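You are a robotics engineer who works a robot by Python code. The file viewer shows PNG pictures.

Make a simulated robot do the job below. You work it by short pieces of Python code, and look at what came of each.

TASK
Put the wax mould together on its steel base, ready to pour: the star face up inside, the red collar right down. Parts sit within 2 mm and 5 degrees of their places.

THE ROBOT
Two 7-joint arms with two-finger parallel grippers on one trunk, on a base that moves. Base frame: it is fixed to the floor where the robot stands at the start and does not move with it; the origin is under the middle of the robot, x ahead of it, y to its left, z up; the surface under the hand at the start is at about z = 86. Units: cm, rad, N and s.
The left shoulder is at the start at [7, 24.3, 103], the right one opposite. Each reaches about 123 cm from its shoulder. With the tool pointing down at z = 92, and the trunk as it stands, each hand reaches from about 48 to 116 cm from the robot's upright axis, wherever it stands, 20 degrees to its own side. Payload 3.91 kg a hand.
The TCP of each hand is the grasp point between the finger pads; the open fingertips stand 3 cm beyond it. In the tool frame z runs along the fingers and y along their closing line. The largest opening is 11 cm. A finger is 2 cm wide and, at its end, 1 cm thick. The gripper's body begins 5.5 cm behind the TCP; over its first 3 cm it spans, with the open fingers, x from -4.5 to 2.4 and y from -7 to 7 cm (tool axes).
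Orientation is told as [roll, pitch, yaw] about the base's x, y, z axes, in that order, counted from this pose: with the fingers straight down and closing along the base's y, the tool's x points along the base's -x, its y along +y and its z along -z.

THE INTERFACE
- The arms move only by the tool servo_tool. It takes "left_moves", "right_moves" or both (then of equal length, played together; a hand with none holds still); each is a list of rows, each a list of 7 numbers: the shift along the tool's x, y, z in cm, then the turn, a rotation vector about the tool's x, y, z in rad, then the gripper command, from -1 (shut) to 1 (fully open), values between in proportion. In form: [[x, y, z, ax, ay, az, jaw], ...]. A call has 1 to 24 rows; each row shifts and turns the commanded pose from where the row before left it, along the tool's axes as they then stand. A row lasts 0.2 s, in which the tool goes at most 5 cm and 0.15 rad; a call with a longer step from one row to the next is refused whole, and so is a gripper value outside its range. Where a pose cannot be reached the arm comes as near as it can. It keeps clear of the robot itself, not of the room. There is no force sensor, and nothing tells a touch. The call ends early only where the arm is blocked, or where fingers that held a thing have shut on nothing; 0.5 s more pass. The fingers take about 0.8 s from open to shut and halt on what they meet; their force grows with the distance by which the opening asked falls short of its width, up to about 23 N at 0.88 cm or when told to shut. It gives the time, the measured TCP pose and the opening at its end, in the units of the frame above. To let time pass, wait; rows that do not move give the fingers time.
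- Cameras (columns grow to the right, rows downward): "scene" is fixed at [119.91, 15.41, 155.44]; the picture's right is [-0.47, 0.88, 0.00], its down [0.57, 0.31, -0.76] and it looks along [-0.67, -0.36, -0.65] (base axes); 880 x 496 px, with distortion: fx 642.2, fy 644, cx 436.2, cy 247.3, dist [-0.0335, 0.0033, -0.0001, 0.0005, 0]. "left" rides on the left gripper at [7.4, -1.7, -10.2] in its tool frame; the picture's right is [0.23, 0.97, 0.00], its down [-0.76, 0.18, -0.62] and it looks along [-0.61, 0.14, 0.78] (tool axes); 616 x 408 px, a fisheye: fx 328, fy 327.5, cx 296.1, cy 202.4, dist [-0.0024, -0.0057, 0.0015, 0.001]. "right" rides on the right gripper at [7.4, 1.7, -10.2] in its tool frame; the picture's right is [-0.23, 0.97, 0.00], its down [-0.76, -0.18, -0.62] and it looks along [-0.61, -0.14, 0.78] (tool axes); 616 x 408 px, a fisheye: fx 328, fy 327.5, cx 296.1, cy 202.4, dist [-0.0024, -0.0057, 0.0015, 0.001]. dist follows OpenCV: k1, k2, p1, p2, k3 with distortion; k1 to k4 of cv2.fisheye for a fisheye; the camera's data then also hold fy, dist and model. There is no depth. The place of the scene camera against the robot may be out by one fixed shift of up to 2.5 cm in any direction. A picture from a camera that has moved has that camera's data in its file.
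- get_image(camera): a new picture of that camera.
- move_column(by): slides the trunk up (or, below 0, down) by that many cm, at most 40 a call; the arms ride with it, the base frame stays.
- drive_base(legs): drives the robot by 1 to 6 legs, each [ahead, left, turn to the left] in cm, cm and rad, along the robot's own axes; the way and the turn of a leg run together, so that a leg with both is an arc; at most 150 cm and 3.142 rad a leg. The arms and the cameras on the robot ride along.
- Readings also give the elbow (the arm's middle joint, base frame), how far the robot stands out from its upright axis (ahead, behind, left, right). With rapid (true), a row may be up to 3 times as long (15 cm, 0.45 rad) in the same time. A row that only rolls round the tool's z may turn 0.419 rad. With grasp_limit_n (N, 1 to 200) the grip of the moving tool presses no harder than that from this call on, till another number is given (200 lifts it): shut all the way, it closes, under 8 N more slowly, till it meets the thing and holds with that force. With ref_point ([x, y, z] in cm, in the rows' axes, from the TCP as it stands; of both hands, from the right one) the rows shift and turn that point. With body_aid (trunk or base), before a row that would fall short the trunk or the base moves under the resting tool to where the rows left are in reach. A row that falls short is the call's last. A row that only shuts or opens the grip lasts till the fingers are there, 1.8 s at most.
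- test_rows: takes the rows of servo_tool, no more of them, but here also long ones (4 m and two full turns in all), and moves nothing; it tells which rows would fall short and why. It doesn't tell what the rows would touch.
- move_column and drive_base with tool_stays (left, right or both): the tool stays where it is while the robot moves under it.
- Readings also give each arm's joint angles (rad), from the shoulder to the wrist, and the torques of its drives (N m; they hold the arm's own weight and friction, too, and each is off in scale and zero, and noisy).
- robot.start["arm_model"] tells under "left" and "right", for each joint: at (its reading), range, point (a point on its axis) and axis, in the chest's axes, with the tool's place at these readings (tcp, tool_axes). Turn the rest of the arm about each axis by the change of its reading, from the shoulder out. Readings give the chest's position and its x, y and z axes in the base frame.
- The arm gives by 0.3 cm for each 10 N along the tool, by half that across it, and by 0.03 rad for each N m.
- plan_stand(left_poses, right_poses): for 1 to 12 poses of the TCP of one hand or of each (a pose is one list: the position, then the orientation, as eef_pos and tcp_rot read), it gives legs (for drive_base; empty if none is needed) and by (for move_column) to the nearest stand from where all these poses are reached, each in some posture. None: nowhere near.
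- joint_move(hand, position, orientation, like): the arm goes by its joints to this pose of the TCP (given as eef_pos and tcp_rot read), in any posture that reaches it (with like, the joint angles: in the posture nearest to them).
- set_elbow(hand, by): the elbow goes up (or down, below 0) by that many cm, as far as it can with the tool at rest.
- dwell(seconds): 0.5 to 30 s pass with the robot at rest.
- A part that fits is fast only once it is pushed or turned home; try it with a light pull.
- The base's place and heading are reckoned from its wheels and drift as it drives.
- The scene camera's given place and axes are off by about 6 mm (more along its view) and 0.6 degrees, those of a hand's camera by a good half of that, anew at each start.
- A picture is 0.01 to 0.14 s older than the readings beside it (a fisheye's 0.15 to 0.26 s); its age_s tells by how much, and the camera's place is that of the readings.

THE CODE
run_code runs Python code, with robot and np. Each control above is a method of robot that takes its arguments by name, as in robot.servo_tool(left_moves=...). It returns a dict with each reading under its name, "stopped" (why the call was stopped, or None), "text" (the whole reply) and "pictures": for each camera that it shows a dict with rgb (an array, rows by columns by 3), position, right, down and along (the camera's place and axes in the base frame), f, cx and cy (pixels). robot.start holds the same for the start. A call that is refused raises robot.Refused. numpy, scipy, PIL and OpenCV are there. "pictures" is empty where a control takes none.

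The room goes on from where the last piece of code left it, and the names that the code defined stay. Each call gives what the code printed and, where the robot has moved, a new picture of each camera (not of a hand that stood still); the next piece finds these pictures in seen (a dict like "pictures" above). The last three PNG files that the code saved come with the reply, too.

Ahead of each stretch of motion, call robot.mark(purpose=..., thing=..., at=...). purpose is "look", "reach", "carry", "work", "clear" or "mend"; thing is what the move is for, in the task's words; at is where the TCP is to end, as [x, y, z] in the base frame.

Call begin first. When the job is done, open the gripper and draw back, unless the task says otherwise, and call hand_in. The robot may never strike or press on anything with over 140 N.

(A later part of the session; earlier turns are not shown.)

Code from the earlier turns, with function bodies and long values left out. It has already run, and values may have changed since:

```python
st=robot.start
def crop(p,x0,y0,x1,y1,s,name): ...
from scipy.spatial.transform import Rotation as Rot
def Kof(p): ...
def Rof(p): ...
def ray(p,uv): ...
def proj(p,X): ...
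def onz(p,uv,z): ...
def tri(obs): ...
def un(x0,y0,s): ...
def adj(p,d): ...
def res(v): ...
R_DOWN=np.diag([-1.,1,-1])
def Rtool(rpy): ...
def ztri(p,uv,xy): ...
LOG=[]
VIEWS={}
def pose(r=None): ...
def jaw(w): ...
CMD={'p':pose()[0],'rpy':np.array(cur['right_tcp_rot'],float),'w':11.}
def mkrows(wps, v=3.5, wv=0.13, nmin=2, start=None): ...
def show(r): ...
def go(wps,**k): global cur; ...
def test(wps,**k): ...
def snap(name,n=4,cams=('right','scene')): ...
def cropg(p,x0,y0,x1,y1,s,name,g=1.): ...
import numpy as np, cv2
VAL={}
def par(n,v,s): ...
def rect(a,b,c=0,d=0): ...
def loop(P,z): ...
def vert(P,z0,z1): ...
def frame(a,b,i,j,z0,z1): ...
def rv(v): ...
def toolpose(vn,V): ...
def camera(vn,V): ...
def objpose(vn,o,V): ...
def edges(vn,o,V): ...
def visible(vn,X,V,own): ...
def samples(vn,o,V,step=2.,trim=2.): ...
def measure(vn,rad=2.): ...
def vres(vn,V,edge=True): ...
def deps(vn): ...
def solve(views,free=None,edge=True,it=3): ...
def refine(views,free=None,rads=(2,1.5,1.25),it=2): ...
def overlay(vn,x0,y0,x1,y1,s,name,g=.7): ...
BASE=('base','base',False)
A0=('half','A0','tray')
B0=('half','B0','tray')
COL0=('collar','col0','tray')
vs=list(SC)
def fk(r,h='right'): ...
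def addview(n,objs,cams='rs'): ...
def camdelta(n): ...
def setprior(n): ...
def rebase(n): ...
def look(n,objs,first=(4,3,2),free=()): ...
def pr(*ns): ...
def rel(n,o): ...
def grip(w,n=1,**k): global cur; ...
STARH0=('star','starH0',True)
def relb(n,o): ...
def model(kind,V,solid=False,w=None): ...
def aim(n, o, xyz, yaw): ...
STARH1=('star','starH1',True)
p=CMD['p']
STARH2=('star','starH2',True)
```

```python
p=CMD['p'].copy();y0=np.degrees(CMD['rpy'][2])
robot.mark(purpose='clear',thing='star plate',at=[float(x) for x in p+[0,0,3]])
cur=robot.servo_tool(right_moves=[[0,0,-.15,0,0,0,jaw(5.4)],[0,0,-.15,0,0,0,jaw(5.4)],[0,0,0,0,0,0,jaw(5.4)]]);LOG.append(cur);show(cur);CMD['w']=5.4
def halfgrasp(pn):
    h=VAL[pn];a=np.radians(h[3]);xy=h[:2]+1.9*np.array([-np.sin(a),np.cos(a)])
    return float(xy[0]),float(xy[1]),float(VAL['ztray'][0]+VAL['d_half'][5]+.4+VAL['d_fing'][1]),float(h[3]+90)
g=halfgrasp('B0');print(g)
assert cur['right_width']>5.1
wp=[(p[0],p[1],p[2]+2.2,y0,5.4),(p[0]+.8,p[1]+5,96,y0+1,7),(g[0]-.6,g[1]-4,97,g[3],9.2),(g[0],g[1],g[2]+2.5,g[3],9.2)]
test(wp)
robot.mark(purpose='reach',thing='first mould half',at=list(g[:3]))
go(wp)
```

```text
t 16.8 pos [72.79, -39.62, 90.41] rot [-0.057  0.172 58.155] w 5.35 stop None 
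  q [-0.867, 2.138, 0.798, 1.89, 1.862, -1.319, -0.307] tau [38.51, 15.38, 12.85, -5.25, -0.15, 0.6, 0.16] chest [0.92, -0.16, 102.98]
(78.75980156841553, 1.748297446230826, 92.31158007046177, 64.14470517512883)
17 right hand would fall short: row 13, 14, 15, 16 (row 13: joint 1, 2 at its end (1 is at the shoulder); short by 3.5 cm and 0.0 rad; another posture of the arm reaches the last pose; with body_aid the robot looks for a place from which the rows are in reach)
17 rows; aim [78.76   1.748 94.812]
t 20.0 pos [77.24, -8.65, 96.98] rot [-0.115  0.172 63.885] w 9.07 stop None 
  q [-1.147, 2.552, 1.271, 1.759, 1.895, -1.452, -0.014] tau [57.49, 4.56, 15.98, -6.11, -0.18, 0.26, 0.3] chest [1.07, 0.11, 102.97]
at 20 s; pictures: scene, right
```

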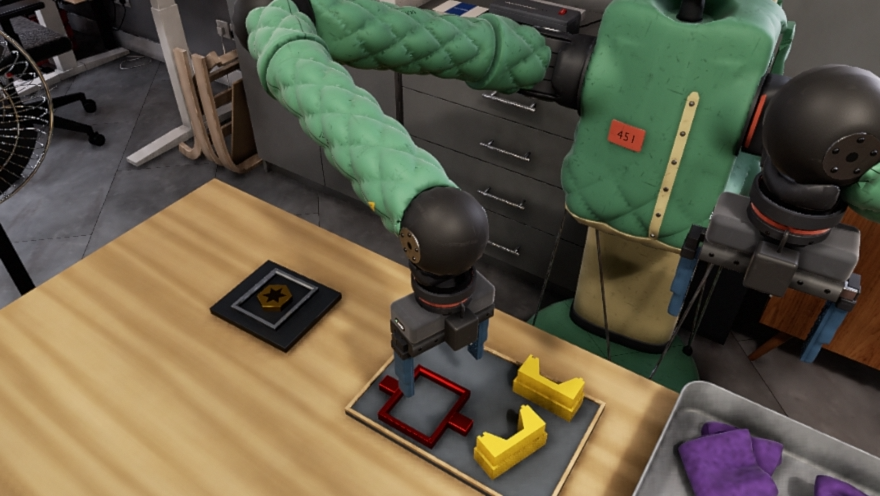

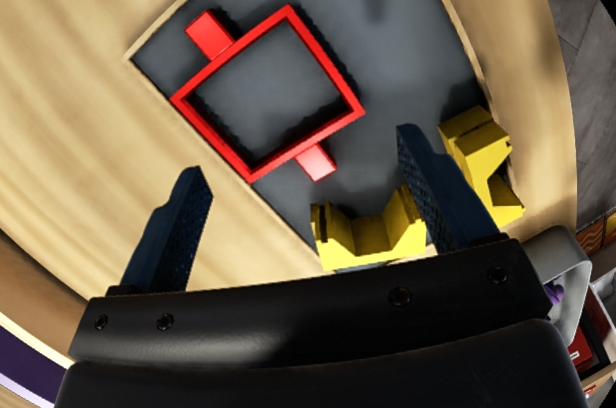

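```python
par('star1',[.05,0,.1,0,0,0],[.3,.3,.05,5,.003,.003]);STAR1=('star','star1','base')
for v in ('v8_r','v8_s','v1_s','v2_s'): vs.remove(v)
sd=look('v9',[BASE,STAR1,A0,B0,COL0],free=['star1']);pr('he','star1','B0','base','d_half','ztray');rebase('v9');print(rel('v9',B0),halfgrasp('B0'))
overlay('v9_r',110,0,480,280,4,'a.png');overlay('v9_s',200,240,350,360,8,'b.png',.55)
```

```text
{'v9_r': (857, 1.03), 'v9_s': (954, 0.52)}
{'v0_r': (600, 0.39), 'v0_s': (1002, 0.25), 'v0_l': (541, 0.33), 'v1_r': (1097, 0.4), 'v2_r': (1163, 0.33), 'v3_r': (1055, 0.29), 'v3_s': (950, 0.25), 'v4_r': (915, 0.32), 'v4_s': (939, 0.26), 'v5_r': (1091, 0.24), 'v5_s': (911, 0.27), 'v6_r': (1121, 0.23), 'v6_s': (912, 0.27), 'v7_r': (1120, 0.24), 'v7_s': (901, 0.26), 'v9_r': (742, 0.63), 'v9_s': (927, 0.27)}
he [0.191 0.082 0.165 0.005 0.003 0.   ] +- [0.018 0.014 0.144 0.001 0.001 0.001]
star1 [ 0.052 -0.013  0.102  0.214 -0.     0.   ] +- [0.064 0.069 0.049 2.437 0.003 0.003]
B0 [ 77.911   0.045   0.    -25.865   0.      0.   ] +- [0.039 0.038 0.003 0.114 0.    0.   ]
base [ 72.814 -39.58   87.414  -2.059  -0.     -0.   ] +- [0.03  0.028 0.147 0.068 0.    0.   ]
d_half [3.888 3.288 0.3   2.689 4.156 2.153 3.29  0.192 0.294 0.243 0.353] +- [0.007 0.008 0.004 0.006 0.013 0.014 0.01  0.02  0.023 0.009 0.011]
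ztray [87.036] +- [0.147]
at [77.234 -8.632 96.91 ] [ 0.02   0.158 63.936] corr [-0.006  0.018 -0.07 ] cam [-0.07   0.092  0.046]
(array([ 8.12 ,  3.201, -9.853]), array([  0.158,  -0.02 , -89.801])) (78.74027717605517, 1.7550076905536114, 92.315030087071, 64.13498795276254)
at 20 s; pictures: a.png, b.png
```

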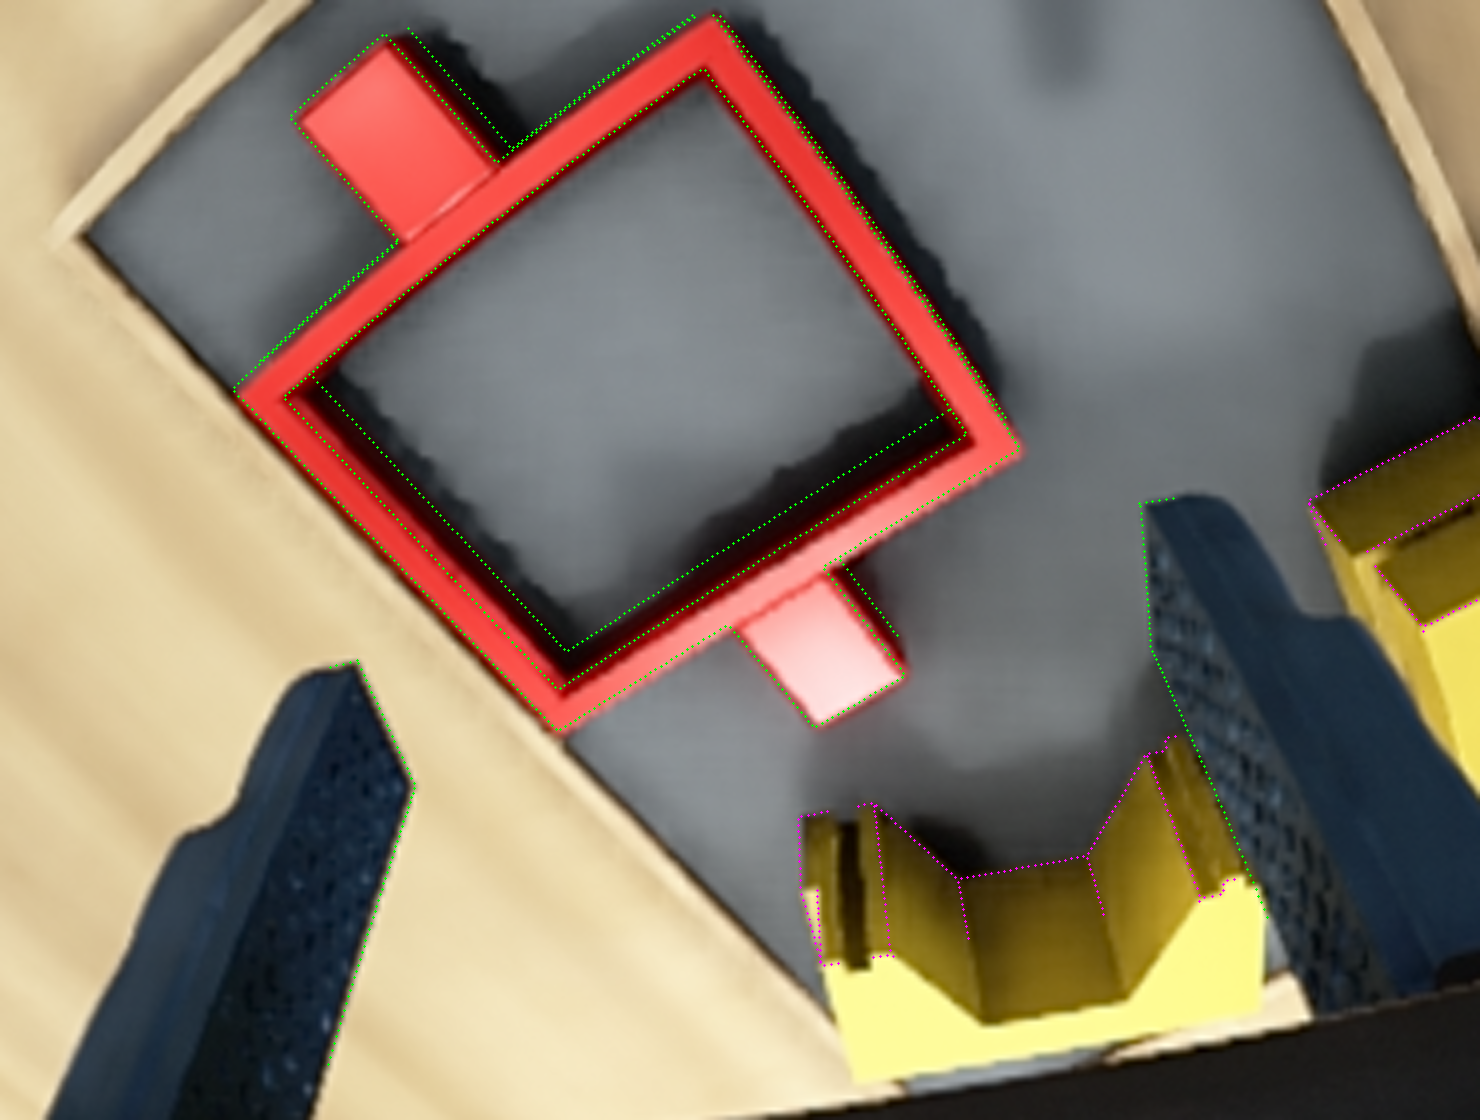

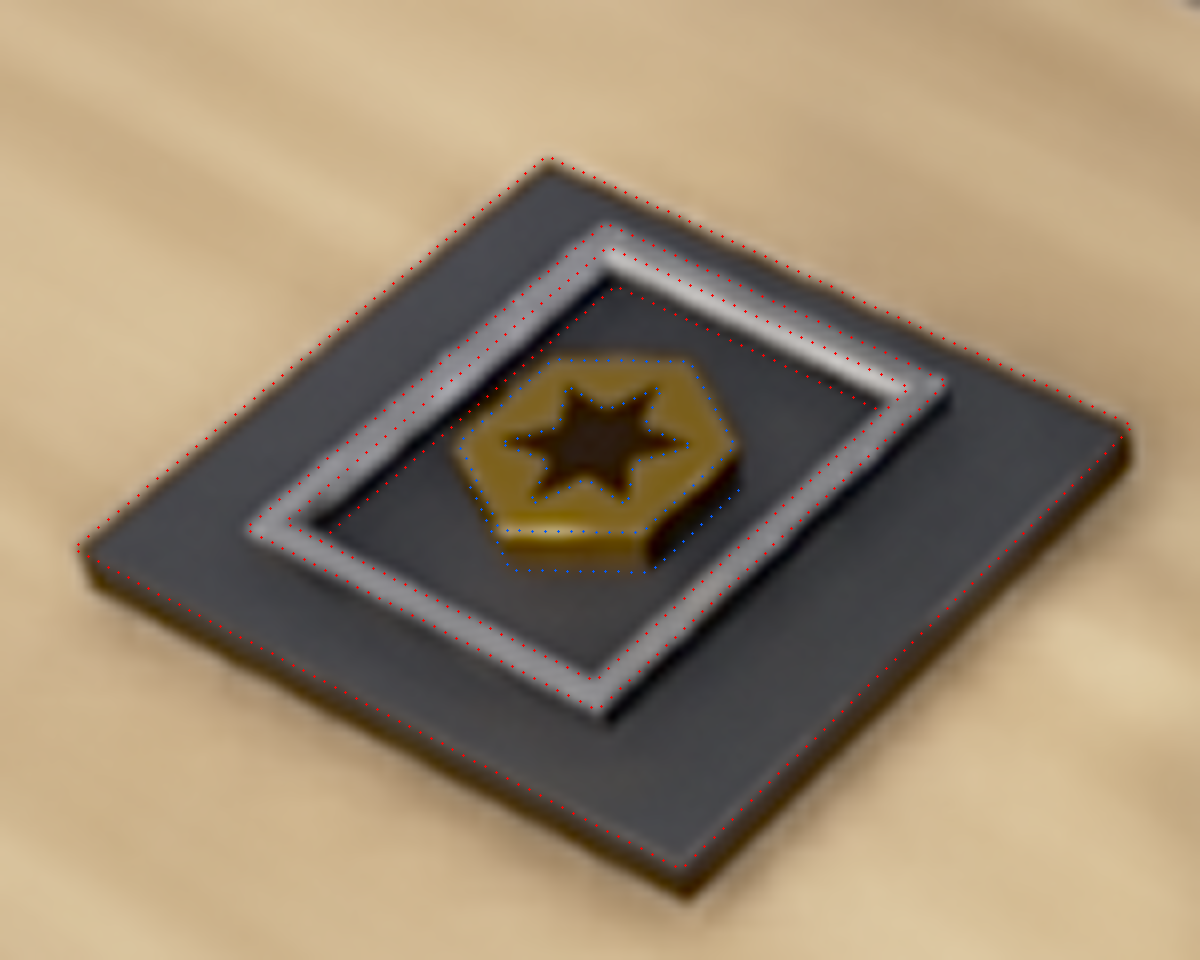

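```python
print(cur['text']);CMD['w']=9.07;CMD['rpy'][2]=cur['right_tcp_rot'][2]
gA=halfgrasp('A0');gB=halfgrasp('B0');print(gA,gB)
def ikmargin(pos,yaw,q0,shift=(0,0,0),h='right'):
    rg=np.array(st['arm_model'][h]['range']);off=np.array(cur[h+'_eef_pos'])-fk(cur,h)[0]
    from scipy.optimize import minimize
    def f(x):
        r=dict(cur);r[h+'_joint angles']=x[:7];r['chest position']=np.array(cur['chest position'])+shift;t,T=fk(r,h)
        return np.r_[(t+off-pos)/30,Rot.from_matrix(T@Rtool([0,0,np.radians(yaw)]).T).as_rotvec()]
    s=minimize(lambda x:-x[7]+.002*np.sum((x[:7]-q0)**2),np.r_[q0,0],constraints=[{'type':'eq','fun':f},{'type':'ineq','fun':lambda x:np.r_[x[:7]-rg[:,0],rg[:,1]-x[:7]]-x[7]}],method='SLSQP')
    return s.x,s.success
q0=np.array(cur['right_joint angles'])
for sh in [(0,0,0),(0,0,-5),(0,0,-10),(0,0,-15),(0,0,-20),(0,8,0),(0,12,0),(0,16,0)]:
    print(sh,[ikmargin(np.array(g[:3]),g[3],q0,sh) for g in(gA,gB)])
for g in (gA,gB,(72.8,-37.7,92.8,88),(72.8,-41.5,92.8,-92)):
    print('alt',ikmargin(np.array(g[:3]),g[3],np.array([1.7,.75,1.19,1.8,1.3,-1.8,0])))
    print('left',ikmargin(np.array(g[:3]),g[3],np.array(cur['left_joint angles']),h='left'))
```

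```text
time_s: 20.0
left_eef_pos: [71.12, 20.16, 113.82]
left_tcp_rot: [0.001, 0.001, -0.002]
left_width: 11.0
left_joint angles: [1.738, 0.759, -1.19, 1.812, -1.323, 2.014, -2.011]
left_joint torques: [43.61, -5.22, 15.01, -3.13, -0.97, -0.4, -1.43]
left_elbow: [47.72, 59.04, 111.37]
right_eef_pos: [77.24, -8.65, 96.98]
right_tcp_rot: [-0.002, 0.003, 1.115]
right_width: 9.07
right_joint angles: [-1.147, 2.552, 1.271, 1.759, 1.895, -1.452, -0.014]
right_joint torques: [57.49, 4.56, 15.98, -6.11, -0.18, 0.26, 0.3]
right_elbow: [50.02, -51.47, 121.14]
right hand out of reach, approached as far as the arm can: row 13 (row 13: joint 1, 2 at its end (1 is at the shoulder); short by 3.3 cm and 0.0 rad)
right joints allow a turn about the tool's z of: [2.967, -2.967]
trunk travel left (down, up): [-47.5, 46.5]
robot x, y, heading: [0.53, -0.09, 0.002]
stands out: [83.3, 27.0, 68.4, 60.2]
chest position: [1.07, 0.11, 102.97]
chest axes: [[1.0, 0.0001, -0.0098], [-0.0001, 1.0, -0.001], [0.0098, 0.001, 1.0]]
(69.16209919872678, 2.623423588663443, 92.315030087071, -6.386048121046372) (78.74027717605517, 1.7550076905536114, 92.315030087071, 64.13498795276254)
(0, 0, 0) [(array([-1.26 ,  2.673,  1.379,  1.881,  1.821, -1.441,  1.481, -0.108]), True), (array([-1.301,  2.714,  1.383,  1.656,  1.81 , -1.477,  0.075, -0.149]), True)]
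(0, 0, -5) [(array([-1.254,  2.668,  1.465,  1.859,  1.851, -1.529,  1.476, -0.102]), True), (array([-1.298,  2.712,  1.471,  1.634,  1.818, -1.568,  0.073, -0.146]), True)]
(0, 0, -10) [(array([-1.256,  2.67 ,  1.558,  1.829,  1.875, -1.622,  1.475, -0.105]), True), (array([-1.303,  2.718,  1.567,  1.604,  1.819, -1.666,  0.072, -0.152]), True)]
(0, 0, -15) [(array([-1.191,  2.679,  1.566,  1.789,  1.939, -1.654,  1.453, -0.113]), True), (array([-1.239,  2.73 ,  1.568,  1.564,  1.876, -1.698,  0.052, -0.164]), True)]
(0, 0, -20) [(array([-1.122,  2.691,  1.566,  1.74 ,  2.003, -1.685,  1.425, -0.125]), True), (array([-1.177,  2.746,  1.568,  1.514,  1.928, -1.734,  0.028, -0.18 ]), True)]
(0, 8, 0) [(array([-1.141,  2.555,  1.231,  1.949,  1.872, -1.359,  1.381,  0.011]), True), (array([-1.192,  2.606,  1.236,  1.72 ,  1.875, -1.394, -0.016, -0.041]), True)]
(0, 12, 0) [(array([-1.085,  2.499,  1.159,  1.975,  1.89 , -1.329,  1.325,  0.067]), True), (array([-1.143,  2.557,  1.167,  1.744,  1.899, -1.363, -0.067,  0.009]), True)]
(0, 16, 0) [(array([-1.031,  2.445,  1.088,  1.995,  1.903, -1.306,  1.265,  0.121]), True), (array([-1.096,  2.509,  1.1  ,  1.761,  1.919, -1.337, -0.121,  0.056]), True)]
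alt (array([ 0.883, -0.499,  3.061,  4.688,  2.725, -2.51 ,  0.215, -2.175]), True)
left (array([ 1.921,  0.552, -1.814,  1.928, -1.31 ,  1.422, -1.934,  0.585]), True)
alt (array([-0.781, -2.935,  3.447,  4.914,  3.056, -5.31 ,  2.43 , -3.303]), True)
left (array([ 1.964,  0.452, -1.926,  1.687, -1.236,  1.368, -0.885,  0.639]), True)
alt (array([ 2.347, -0.227, -0.577,  4.676,  3.811,  1.005,  0.91 , -2.162]), True)
left (array([ 1.715, -0.187, -1.569,  1.196, -1.431,  1.602, -0.221,  0.214]), True)
alt (array([ 13.366,   6.529,   6.42 ,   1.871,  -2.975, -16.157, -14.223, -14.15 ]), True)
left (array([ 1.63 , -0.273, -1.449,  1.089, -1.571,  1.693, -3.382, -0.381]), True)
at 20 s; pictures: none, as the robot has not moved
```

```python
for a in (.16,.2,.24,.28):
    Rz=rv([0,0,-a]);c=np.array([.53,-.09,0])
    print(a,[ikmargin(Rz@(np.array(g[:3])-c)+c,g[3]-np.degrees(a),q0)[0][[0,1,6,7]] for g in(gA,gB,(72.8,-41.5,92.8,-92),(78.3,-10.5,90,-93.6))])
Sc=camera('v0_s',VAL);Lc=camera('v0_l',VAL)
print('wood cabinet foot',onz(Sc,[(752,357)],0),'grey cab',onz(Sc,[(410,228),(545,285)],0),'robot base',onz(Sc,[(537,318),(697,378)],20))
print('red cabinet',onz(Lc,[(500,182),(580,45)],0),'table edge',onz(Sc,[(215,180),(675,392)],86.4))
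p=robot.get_image(camera='left')['pictures']['left'];crop(p,0,0,616,408,2,'a.png');cropg(VIEWS['v9_s'],480,0,880,496,2,'b.png',.55)
```

```text
0.16 [array([-1.097,  2.51 ,  1.507,  0.055]), array([-1.131,  2.545,  0.097,  0.021]), array([-0.546,  1.9  ,  2.301,  0.563]), array([-0.982,  2.396,  2.714,  0.17 ])]
0.2 [array([-1.057,  2.471,  1.513,  0.095]), array([-1.09 ,  2.504,  0.102,  0.061]), array([-0.405,  1.857,  2.303,  0.546]), array([-0.94 ,  2.354,  2.72 ,  0.211])]
0.24 [array([-1.017,  2.431,  1.519,  0.135]), array([-1.05 ,  2.463,  0.107,  0.102]), array([-0.218,  1.824,  2.304,  0.53 ]), array([-0.898,  2.312,  2.726,  0.254])]
0.28 [array([-0.976,  2.39 ,  1.525,  0.175]), array([-1.009,  2.423,  0.113,  0.143]), array([-0.03 ,  2.051,  2.221,  0.515]), array([-0.827,  2.287,  2.723,  0.279])]
wood cabinet foot [[-41.619  38.438   0.   ]] grey cab [[-44.705 -88.866   0.   ]
 [-40.414 -31.014   0.   ]] robot base [[ -5.715 -22.001  20.   ]
 [ -6.127  23.616  20.   ]]
red cabinet [[122.287 142.224   0.   ]
 [ 37.146 149.698   0.   ]] table edge [[ 52.52  -71.788  86.4  ]
 [ 59.591  17.286  86.4  ]]
at 20 s; pictures: a.png, b.png
```

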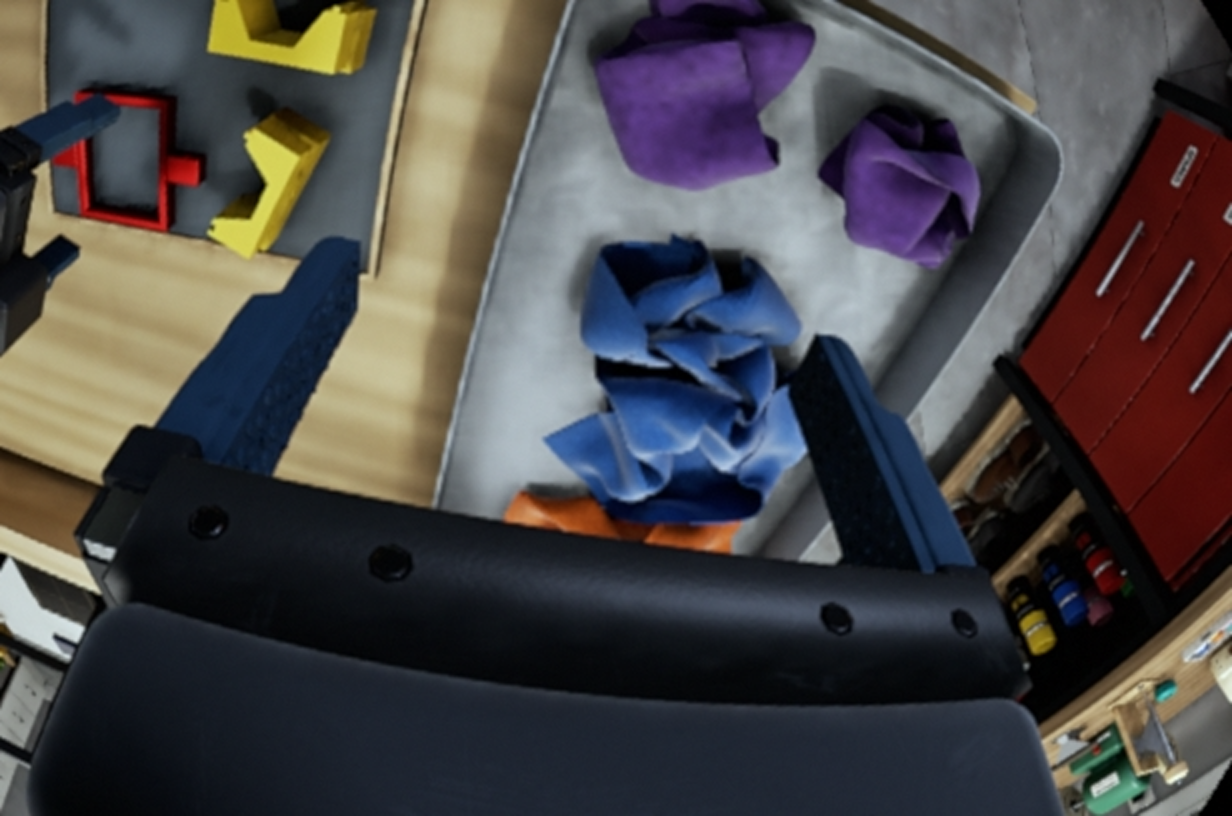

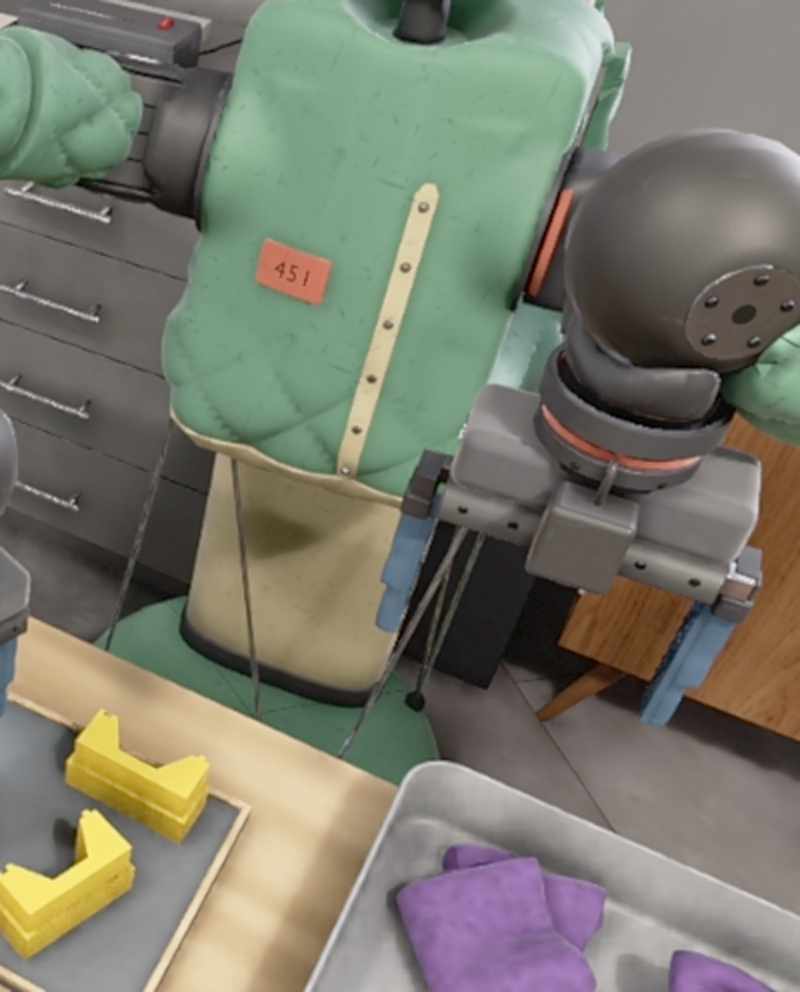

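```python
robot.mark(purpose='reach',thing='first mould half',at=list(gB[:3]))
cur=robot.drive_base(legs=[[0,0,0.24]],tool_stays='right');LOG.append(cur);print(cur['text'])
```

```text
time_s: 22.5
left_eef_pos: [64.18, 36.75, 113.83]
left_tcp_rot: [0.002, 0.002, 0.248]
left_width: 11.0
left_joint angles: [1.737, 0.757, -1.19, 1.81, -1.323, 2.012, -2.011]
left_joint torques: [42.55, -4.71, 15.6, -3.36, -0.93, -0.25, -1.45]
left_elbow: [31.81, 68.76, 111.36]
right_eef_pos: [77.27, -8.32, 96.89]
right_tcp_rot: [0.0, -0.006, 1.126]
right_width: 9.07
right_joint angles: [-1.077, 2.229, 1.203, 1.909, 1.852, -1.496, 0.058]
right_joint torques: [47.73, 10.54, 15.91, -5.2, 0.21, 0.14, 0.15]
right_elbow: [53.87, -53.06, 118.88]
trunk travel left (down, up): [-47.6, 46.4]
robot x, y, heading: [-0.19, -0.21, 0.251]
stands out: [78.7, 27.0, 68.2, 74.2]
chest position: [0.9, 0.33, 103.11]
chest axes: [[0.9694, 0.2453, -0.0095], [-0.2453, 0.9694, 0.0004], [0.0093, 0.0019, 1.0]]
at 23 s; pictures: scene, right, left
```

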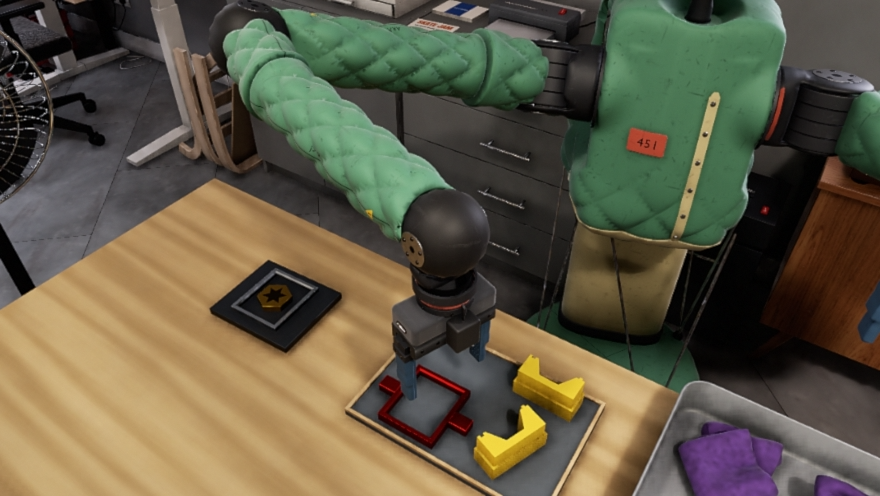

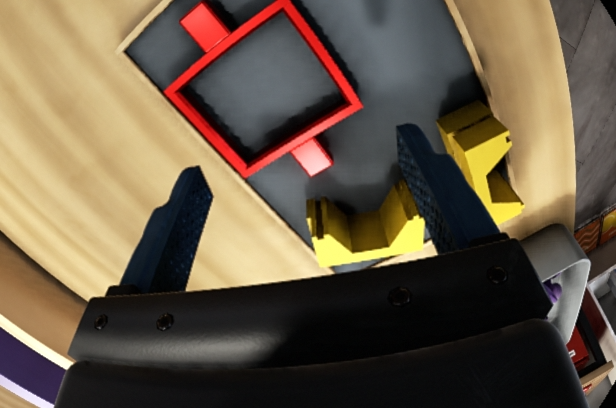

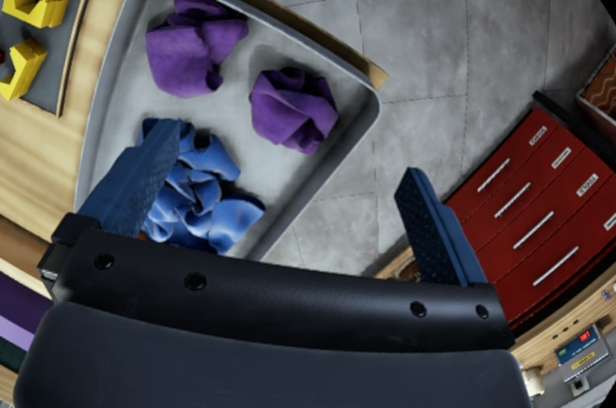

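```python
par('odo',np.zeros(6),[.5,.5,.1,.002,.002,.01]);NEW=set()
def toolpose(vn,V):
    p=VIEWS[vn];d=V.get('n_'+vn[:-2],np.zeros(6));t,T=p['tcp']+d[:3],rv(d[3:])@p['T']
    if int(vn[1:-2])>=10:
        o=V['odo'];M=rv(o[3:]);c=np.array([75,-15,95.]);t=c+o[:3]+M@(t-c);T=M@T
    return t,T
_deps=deps
def deps(vn): return _deps(vn)|({'odo'} if int(vn[1:-2])>=10 else set())
def rebase(n,rot=False):
    t,T=toolpose(n+'_r',VAL);e=Rot.from_matrix(T@R_DOWN).as_euler('xyz');print('at',t,np.degrees(e),'err vs aim',t-CMD['p'],np.degrees(e-CMD['rpy']),'corr',VAL['n_'+n][:3]);CMD['p']=t.copy()
    if rot: CMD['rpy']=e
sd=look('v10',[BASE,STAR1,A0,B0,COL0],first=(7,5,4,3,2),free=['odo']);pr('odo','he','B0','col0','d_collar');rebase('v10',True)
overlay('v10_r',110,0,540,280,3,'a.png')
def ok(wps,**k):
    rows,e=mkrows(wps,**k);t=robot.test_rows(right_moves=rows[:24])['text'];print(len(rows),t);return t.startswith('every row')
g=halfgrasp('B0');wp=[(g[0]-.3,g[1]-2,96.2,g[3],9.2),(g[0],g[1],g[2]+2.3,g[3],9.2)]
print(ok(wp,v=2.5))
```

```text
{'v10_r': (818, 0.77), 'v10_s': (938, 0.51)}
{'v0_r': (600, 0.37), 'v0_s': (1002, 0.3), 'v0_l': (542, 0.32), 'v1_r': (1103, 0.38), 'v2_r': (1164, 0.33), 'v3_r': (1055, 0.27), 'v3_s': (946, 0.29), 'v4_r': (912, 0.31), 'v4_s': (939, 0.31), 'v5_r': (1089, 0.25), 'v5_s': (909, 0.32), 'v6_r': (1122, 0.23), 'v6_s': (912, 0.32), 'v7_r': (1119, 0.24), 'v7_s': (903, 0.31), 'v9_r': (775, 0.56), 'v9_s': (926, 0.31), 'v10_r': (767, 0.48), 'v10_s': (919, 0.31)}
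odo [ 0.149 -0.017 -0.004  0.     0.002  0.001] +- [0.078 0.077 0.062 0.002 0.002 0.002]
he [0.188 0.078 0.163 0.005 0.003 0.   ] +- [0.017 0.013 0.144 0.001 0.001 0.001]
B0 [ 77.914   0.042   0.    -25.828   0.      0.   ] +- [0.038 0.038 0.003 0.108 0.    0.   ]
col0 [ 78.326 -10.494   0.001  -3.536   0.     -0.   ] +- [0.032 0.031 0.003 0.076 0.    0.   ]
d_collar [4.615 4.062 4.094 3.407 1.272 0.926 6.568] +- [0.007 0.007 0.008 0.008 0.012 0.007 0.014]
at [77.372 -8.289 96.894] [ 0.177 -0.244 64.531] err vs aim [ 0.139  0.343 -0.016] [ 0.177 -0.244  0.646] corr [-0.043  0.046  0.012]
6 every row is in reach
True
at 23 s; pictures: scene, a.png
```

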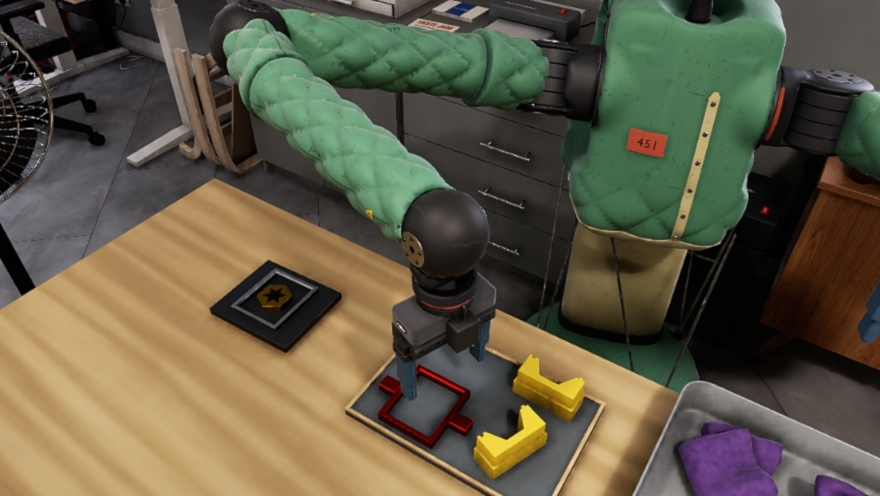

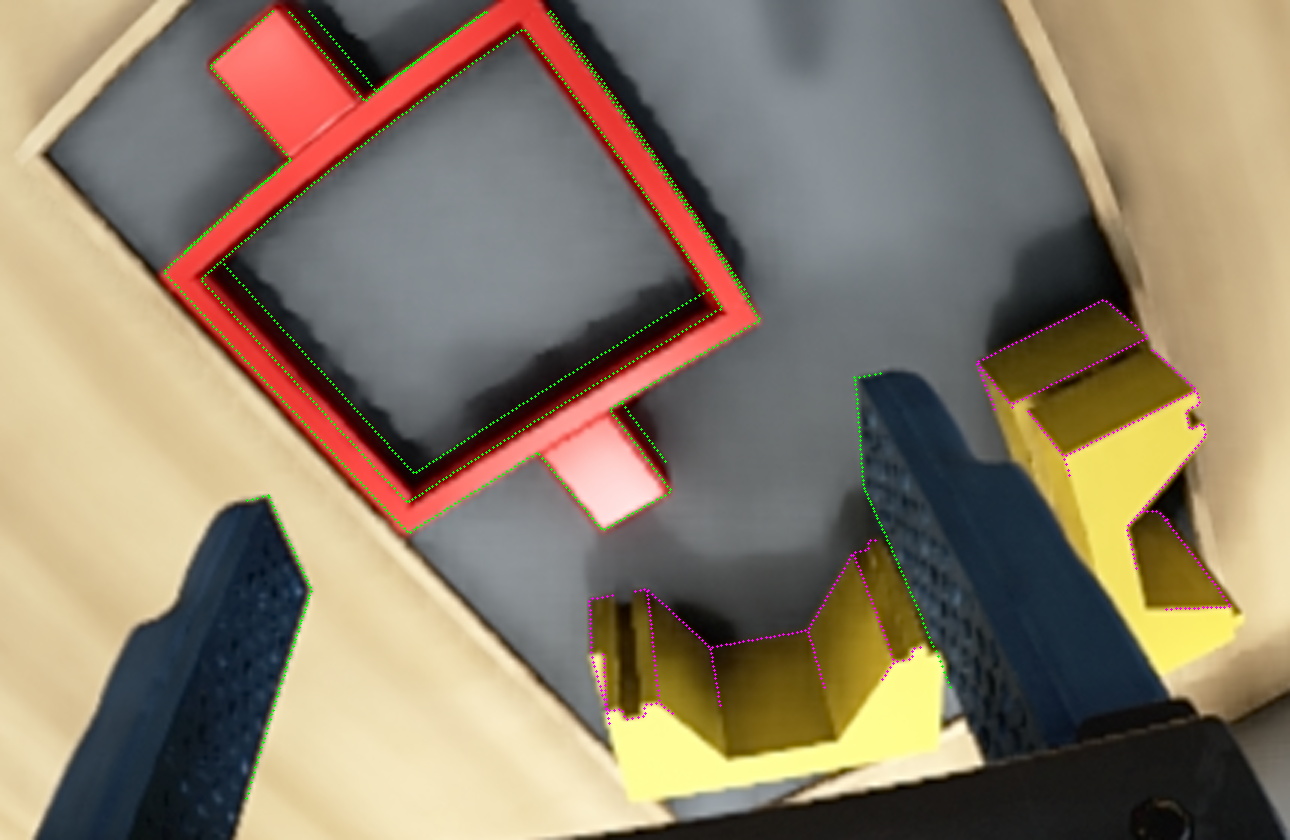

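```python
go(wp,v=2.5)
sd=look('v11',[BASE,STAR1,A0,B0,COL0],first=(6,4,3,2));pr('odo','he','B0','d_half');rebase('v11');print(rel('v11',B0))
overlay('v11_r',110,0,540,280,3,'a.png')
```

```text
6 rows; aim [78.742  1.753 94.602]
t 24.2 pos [78.62, 2.07, 94.69] rot [-0.057  0.    63.942] w 9.07 stop None 
  q [-1.016, 2.459, 1.049, 1.817, 1.946, -1.332, 0.11] tau [54.57, 7.77, 15.34, -6.49, 0.07, 0.28, 0.22] chest [1.02, 0.18, 103.05]
{'v11_r': (918, 0.43), 'v11_s': (755, 0.54)}
{'v0_r': (600, 0.37), 'v0_s': (995, 0.3), 'v0_l': (539, 0.33), 'v1_r': (1090, 0.38), 'v2_r': (1182, 0.35), 'v3_r': (1058, 0.27), 'v3_s': (941, 0.28), 'v4_r': (913, 0.3), 'v4_s': (927, 0.25), 'v5_r': (1089, 0.25), 'v5_s': (908, 0.31), 'v6_r': (1123, 0.24), 'v6_s': (911, 0.32), 'v7_r': (1120, 0.24), 'v7_s': (900, 0.31), 'v9_r': (764, 0.54), 'v9_s': (920, 0.29), 'v10_r': (766, 0.45), 'v10_s': (917, 0.3), 'v11_r': (898, 0.25), 'v11_s': (747, 0.33)}
odo [ 0.087 -0.107 -0.038  0.001  0.002 -0.   ] +- [0.062 0.06  0.051 0.001 0.001 0.001]
he [0.196 0.083 0.166 0.006 0.002 0.   ] +- [0.017 0.013 0.144 0.001 0.001 0.001]
B0 [ 77.925   0.047  -0.    -25.846   0.      0.   ] +- [0.037 0.038 0.003 0.093 0.    0.   ]
d_half [3.89  3.288 0.299 2.689 4.16  2.156 3.291 0.194 0.297 0.243 0.351] +- [0.006 0.007 0.004 0.005 0.012 0.013 0.009 0.016 0.018 0.009 0.011]
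at [78.668  1.852 94.601] [ 0.148 -0.038 63.834] err vs aim [-0.074  0.099 -0.001] [ 0.148 -0.038 -0.338] corr [-0.043 -0.111 -0.061]
(array([-1.953, -0.148, -7.586]), array([ -0.038,  -0.148, -89.681]))
at 24 s; pictures: scene, right, a.png
```

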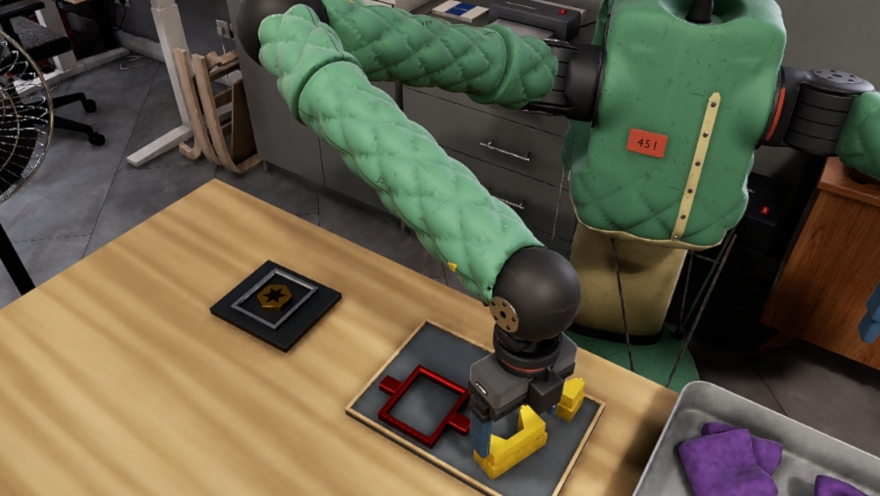

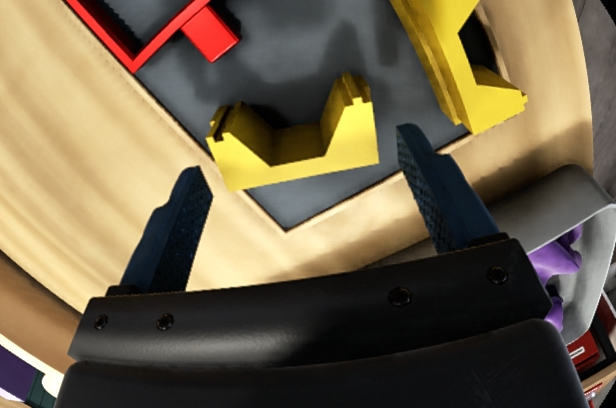

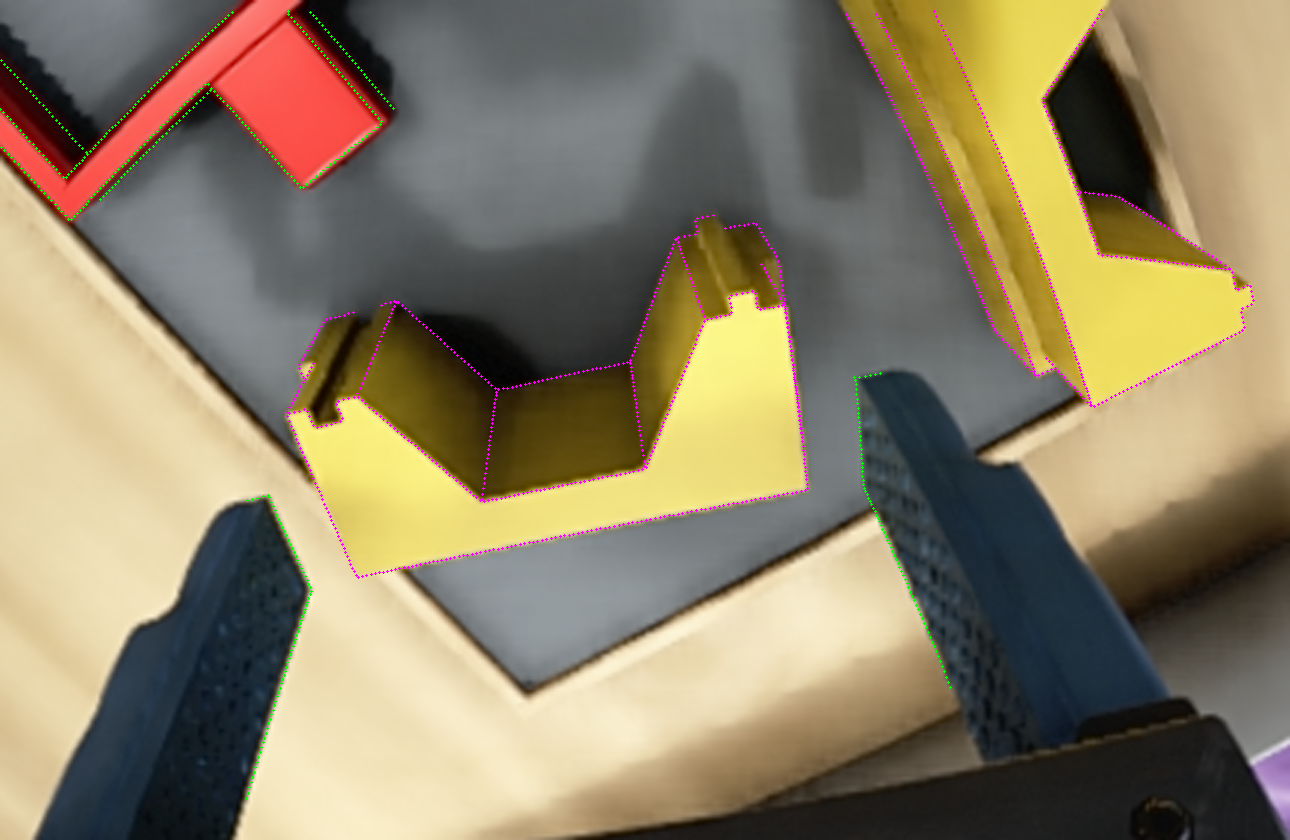

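```python
g=halfgrasp('B0');go([(*g,9.2)],v=.9);grip(0,grasp_limit_n=20)
par('BH0',[-1.9,0,-5.3,-90,0,0],[.5,.5,.5,3,.02,.02]);BH0=('half','BH0',True)
sd=look('v12',[BASE,STAR1,A0,BH0,COL0],first=(6,4,3,2),free=['BH0']);pr('odo','he','BH0','d_half','d_fing');rebase('v12')
overlay('v12_r',110,0,540,280,3,'a.png')
```

```text
4 rows; aim [78.753  1.757 92.288]
t 25.6 pos [78.76, 1.66, 92.29] rot [-0.057 -0.115 63.942] w 9.07 stop None 
  q [-1.033, 2.456, 1.03, 1.827, 1.923, -1.3, 0.115] tau [53.73, 7.91, 15.26, -6.28, 0.22, 0.1, 0.15] chest [1.02, 0.18, 103.04]
t 26.9 pos [78.79, 1.67, 92.32] rot [ 0.057  0.    63.942] w 7.74 stop None 
  q [-1.033, 2.456, 1.03, 1.826, 1.925, -1.302, 0.113] tau [53.22, 8.33, 14.47, -6.34, -0.14, 0.14, 0.29] chest [1.0, 0.18, 103.05]
{'v12_r': (926, 0.6), 'v12_s': (706, 0.56)}
{'v0_r': (600, 0.37), 'v0_s': (995, 0.27), 'v0_l': (544, 0.36), 'v1_r': (1072, 0.34), 'v2_r': (1188, 0.33), 'v3_r': (1058, 0.27), 'v3_s': (936, 0.26), 'v4_r': (911, 0.3), 'v4_s': (933, 0.27), 'v5_r': (1089, 0.24), 'v5_s': (907, 0.29), 'v6_r': (1122, 0.23), 'v6_s': (910, 0.29), 'v7_r': (1120, 0.24), 'v7_s': (900, 0.28), 'v9_r': (776, 0.46), 'v9_s': (923, 0.27), 'v10_r': (821, 0.4), 'v10_s': (915, 0.27), 'v11_r': (922, 0.22), 'v11_s': (736, 0.31), 'v12_r': (869, 0.21), 'v12_s': (686, 0.3)}
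odo [ 0.045 -0.133 -0.035  0.001  0.002 -0.001] +- [0.055 0.053 0.046 0.001 0.001 0.001]
he [0.201 0.089 0.162 0.006 0.002 0.001] +- [0.016 0.013 0.138 0.001 0.001 0.001]
BH0 [ -1.696  -0.004  -5.343 -89.922  -0.001   0.005] +- [0.021 0.013 0.14  0.172 0.004 0.004]
d_half [3.891 3.288 0.299 2.69  4.17  2.162 3.291 0.192 0.299 0.243 0.351] +- [0.006 0.006 0.003 0.005 0.011 0.012 0.009 0.014 0.016 0.009 0.01 ]
d_fing [0.957 2.716 0.024] +- [0.007 0.139 0.006]
at [78.742  1.532 92.326] [ 0.182 -0.035 63.828] err vs aim [-0.011 -0.225  0.038] [ 0.182 -0.035 -0.325] corr [-0.109 -0.002  0.034]
at 27 s; pictures: scene, right, a.png
```

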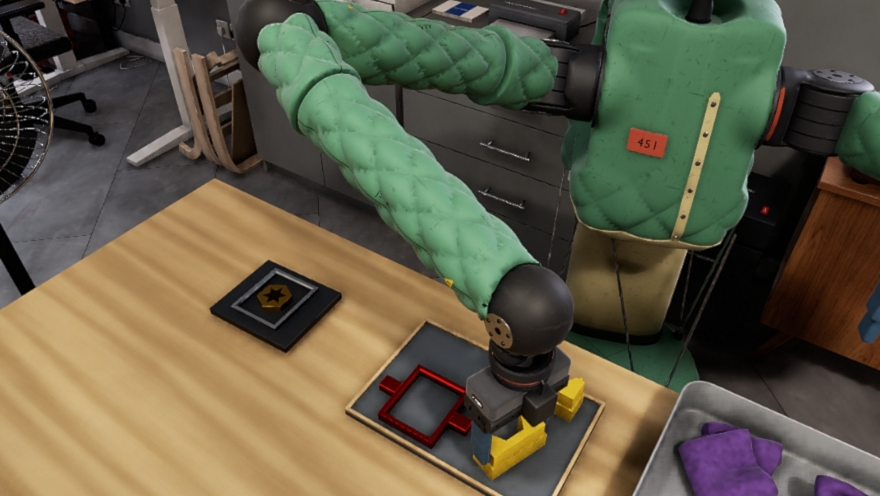

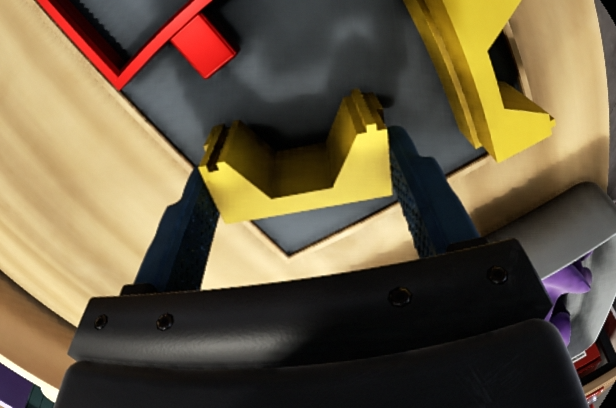

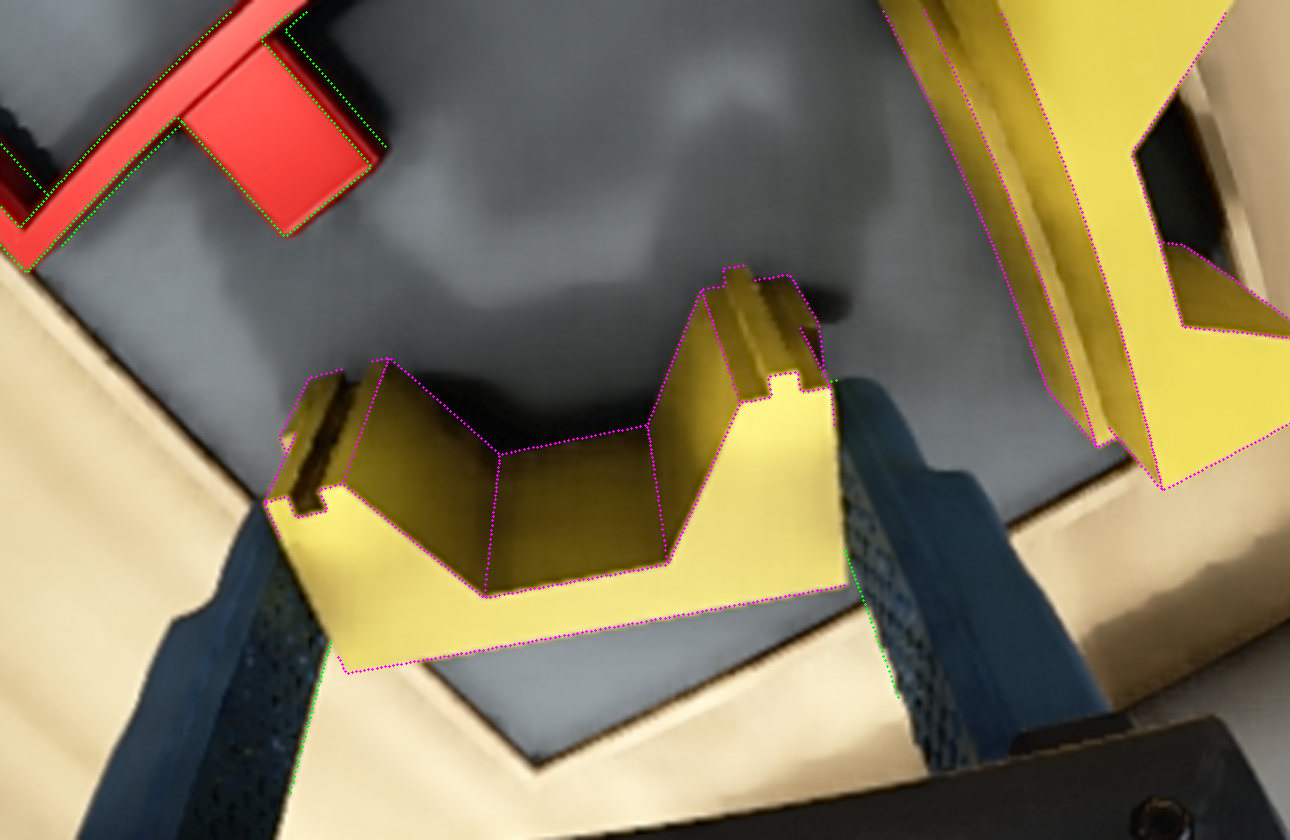

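```python
p=CMD['p'].copy();y0=np.degrees(CMD['rpy'][2]);a=aim('v12',BH0,[.03,.1,1.9],0);print(a)
wp=[(p[0],p[1]-.2,p[2]+3,y0,0),(p[0]-1,p[1]-7,97.6,y0+5,0),(a[0]+.4,a[1]+4,97.2,a[3]-2,0),(*a,0)]
robot.mark(purpose='carry',thing='first mould half',at=[float(a[0]),float(a[1]),float(a[2]-1.8)])
if ok(wp):
    go(wp)
    par('BH1',VAL['BH0'],[.3,.3,.3,3,.02,.02]);BH1=('half','BH1',True)
    sd=look('v13',[BASE,STAR1,A0,BH1,COL0],first=(6,4,3,2),free=['BH1','star1']);pr('odo','he','BH0','BH1','star1','d_star','d_base','base');rebase('v13');print(relb('v13',BH1))
    overlay('v13_r',110,0,480,280,4,'a.png')
```

```text
(np.float64(72.93645640284834), np.float64(-37.79222781523564), np.float64(94.66671959239818), np.float64(88.17127349199774))
16 every row is in reach
16 rows; aim [ 72.936 -37.792  94.667]
t 30.4 pos [72.8, -37.61, 94.67] rot [-0.516  0.057 88.121] w 7.74 stop None 
  q [-0.705, 1.73, 0.852, 2.011, 1.726, -1.635, -0.733] tau [26.87, 23.69, 16.79, -3.69, 0.03, 0.22, 0.21] chest [0.83, -0.13, 103.0]
{'v13_r': (1198, 0.32), 'v13_s': (800, 0.54)}
{'v0_r': (600, 0.37), 'v0_s': (1006, 0.29), 'v0_l': (530, 0.33), 'v1_r': (1055, 0.28), 'v2_r': (1185, 0.28), 'v3_r': (1057, 0.26), 'v3_s': (961, 0.28), 'v4_r': (911, 0.29), 'v4_s': (955, 0.29), 'v5_r': (1090, 0.25), 'v5_s': (909, 0.31), 'v6_r': (1119, 0.23), 'v6_s': (915, 0.31), 'v7_r': (1117, 0.24), 'v7_s': (904, 0.3), 'v9_r': (821, 0.41), 'v9_s': (932, 0.28), 'v10_r': (884, 0.41), 'v10_s': (918, 0.28), 'v11_r': (936, 0.25), 'v11_s': (731, 0.34), 'v12_r': (874, 0.21), 'v12_s': (685, 0.32), 'v13_r': (1180, 0.28), 'v13_s': (819, 0.36)}
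odo [ 0.042 -0.091 -0.001 -0.001  0.002 -0.001] +- [0.046 0.045 0.04  0.001 0.001 0.001]
he [0.212 0.087 0.154 0.006 0.001 0.   ] +- [0.016 0.012 0.126 0.001 0.001 0.001]
BH0 [ -1.692  -0.004  -5.346 -89.91   -0.001   0.004] +- [0.021 0.013 0.127 0.172 0.004 0.004]
BH1 [ -1.686  -0.012  -5.352 -89.971  -0.002   0.002] +- [0.02  0.011 0.127 0.161 0.003 0.004]
star1 [ 0.072 -0.008  0.081  0.005 -0.002  0.001] +- [0.008 0.009 0.024 0.256 0.003 0.003]
d_star [2.619 1.08  1.836 0.916] +- [0.005 0.018 0.013 0.006]
d_base [6.474 7.484 4.926 4.333 4.425 3.82  0.855 4.276 3.67 ] +- [0.008 0.009 0.006 0.005 0.006 0.005 0.007 0.009 0.011]
base [ 72.833 -39.585  87.424  -2.071  -0.     -0.   ] +- [0.029 0.027 0.128 0.061 0.    0.   ]
at [ 72.846 -37.577  94.773] [-0.305  0.103 87.973] err vs aim [-0.091  0.215  0.107] [-0.305  0.103 -0.198] corr [0.035 0.121 0.084]
(array([-0.018,  0.311,  2.001]), array([-0.2  , -0.416,  0.073]))
at 30 s; pictures: scene, right, a.png
```

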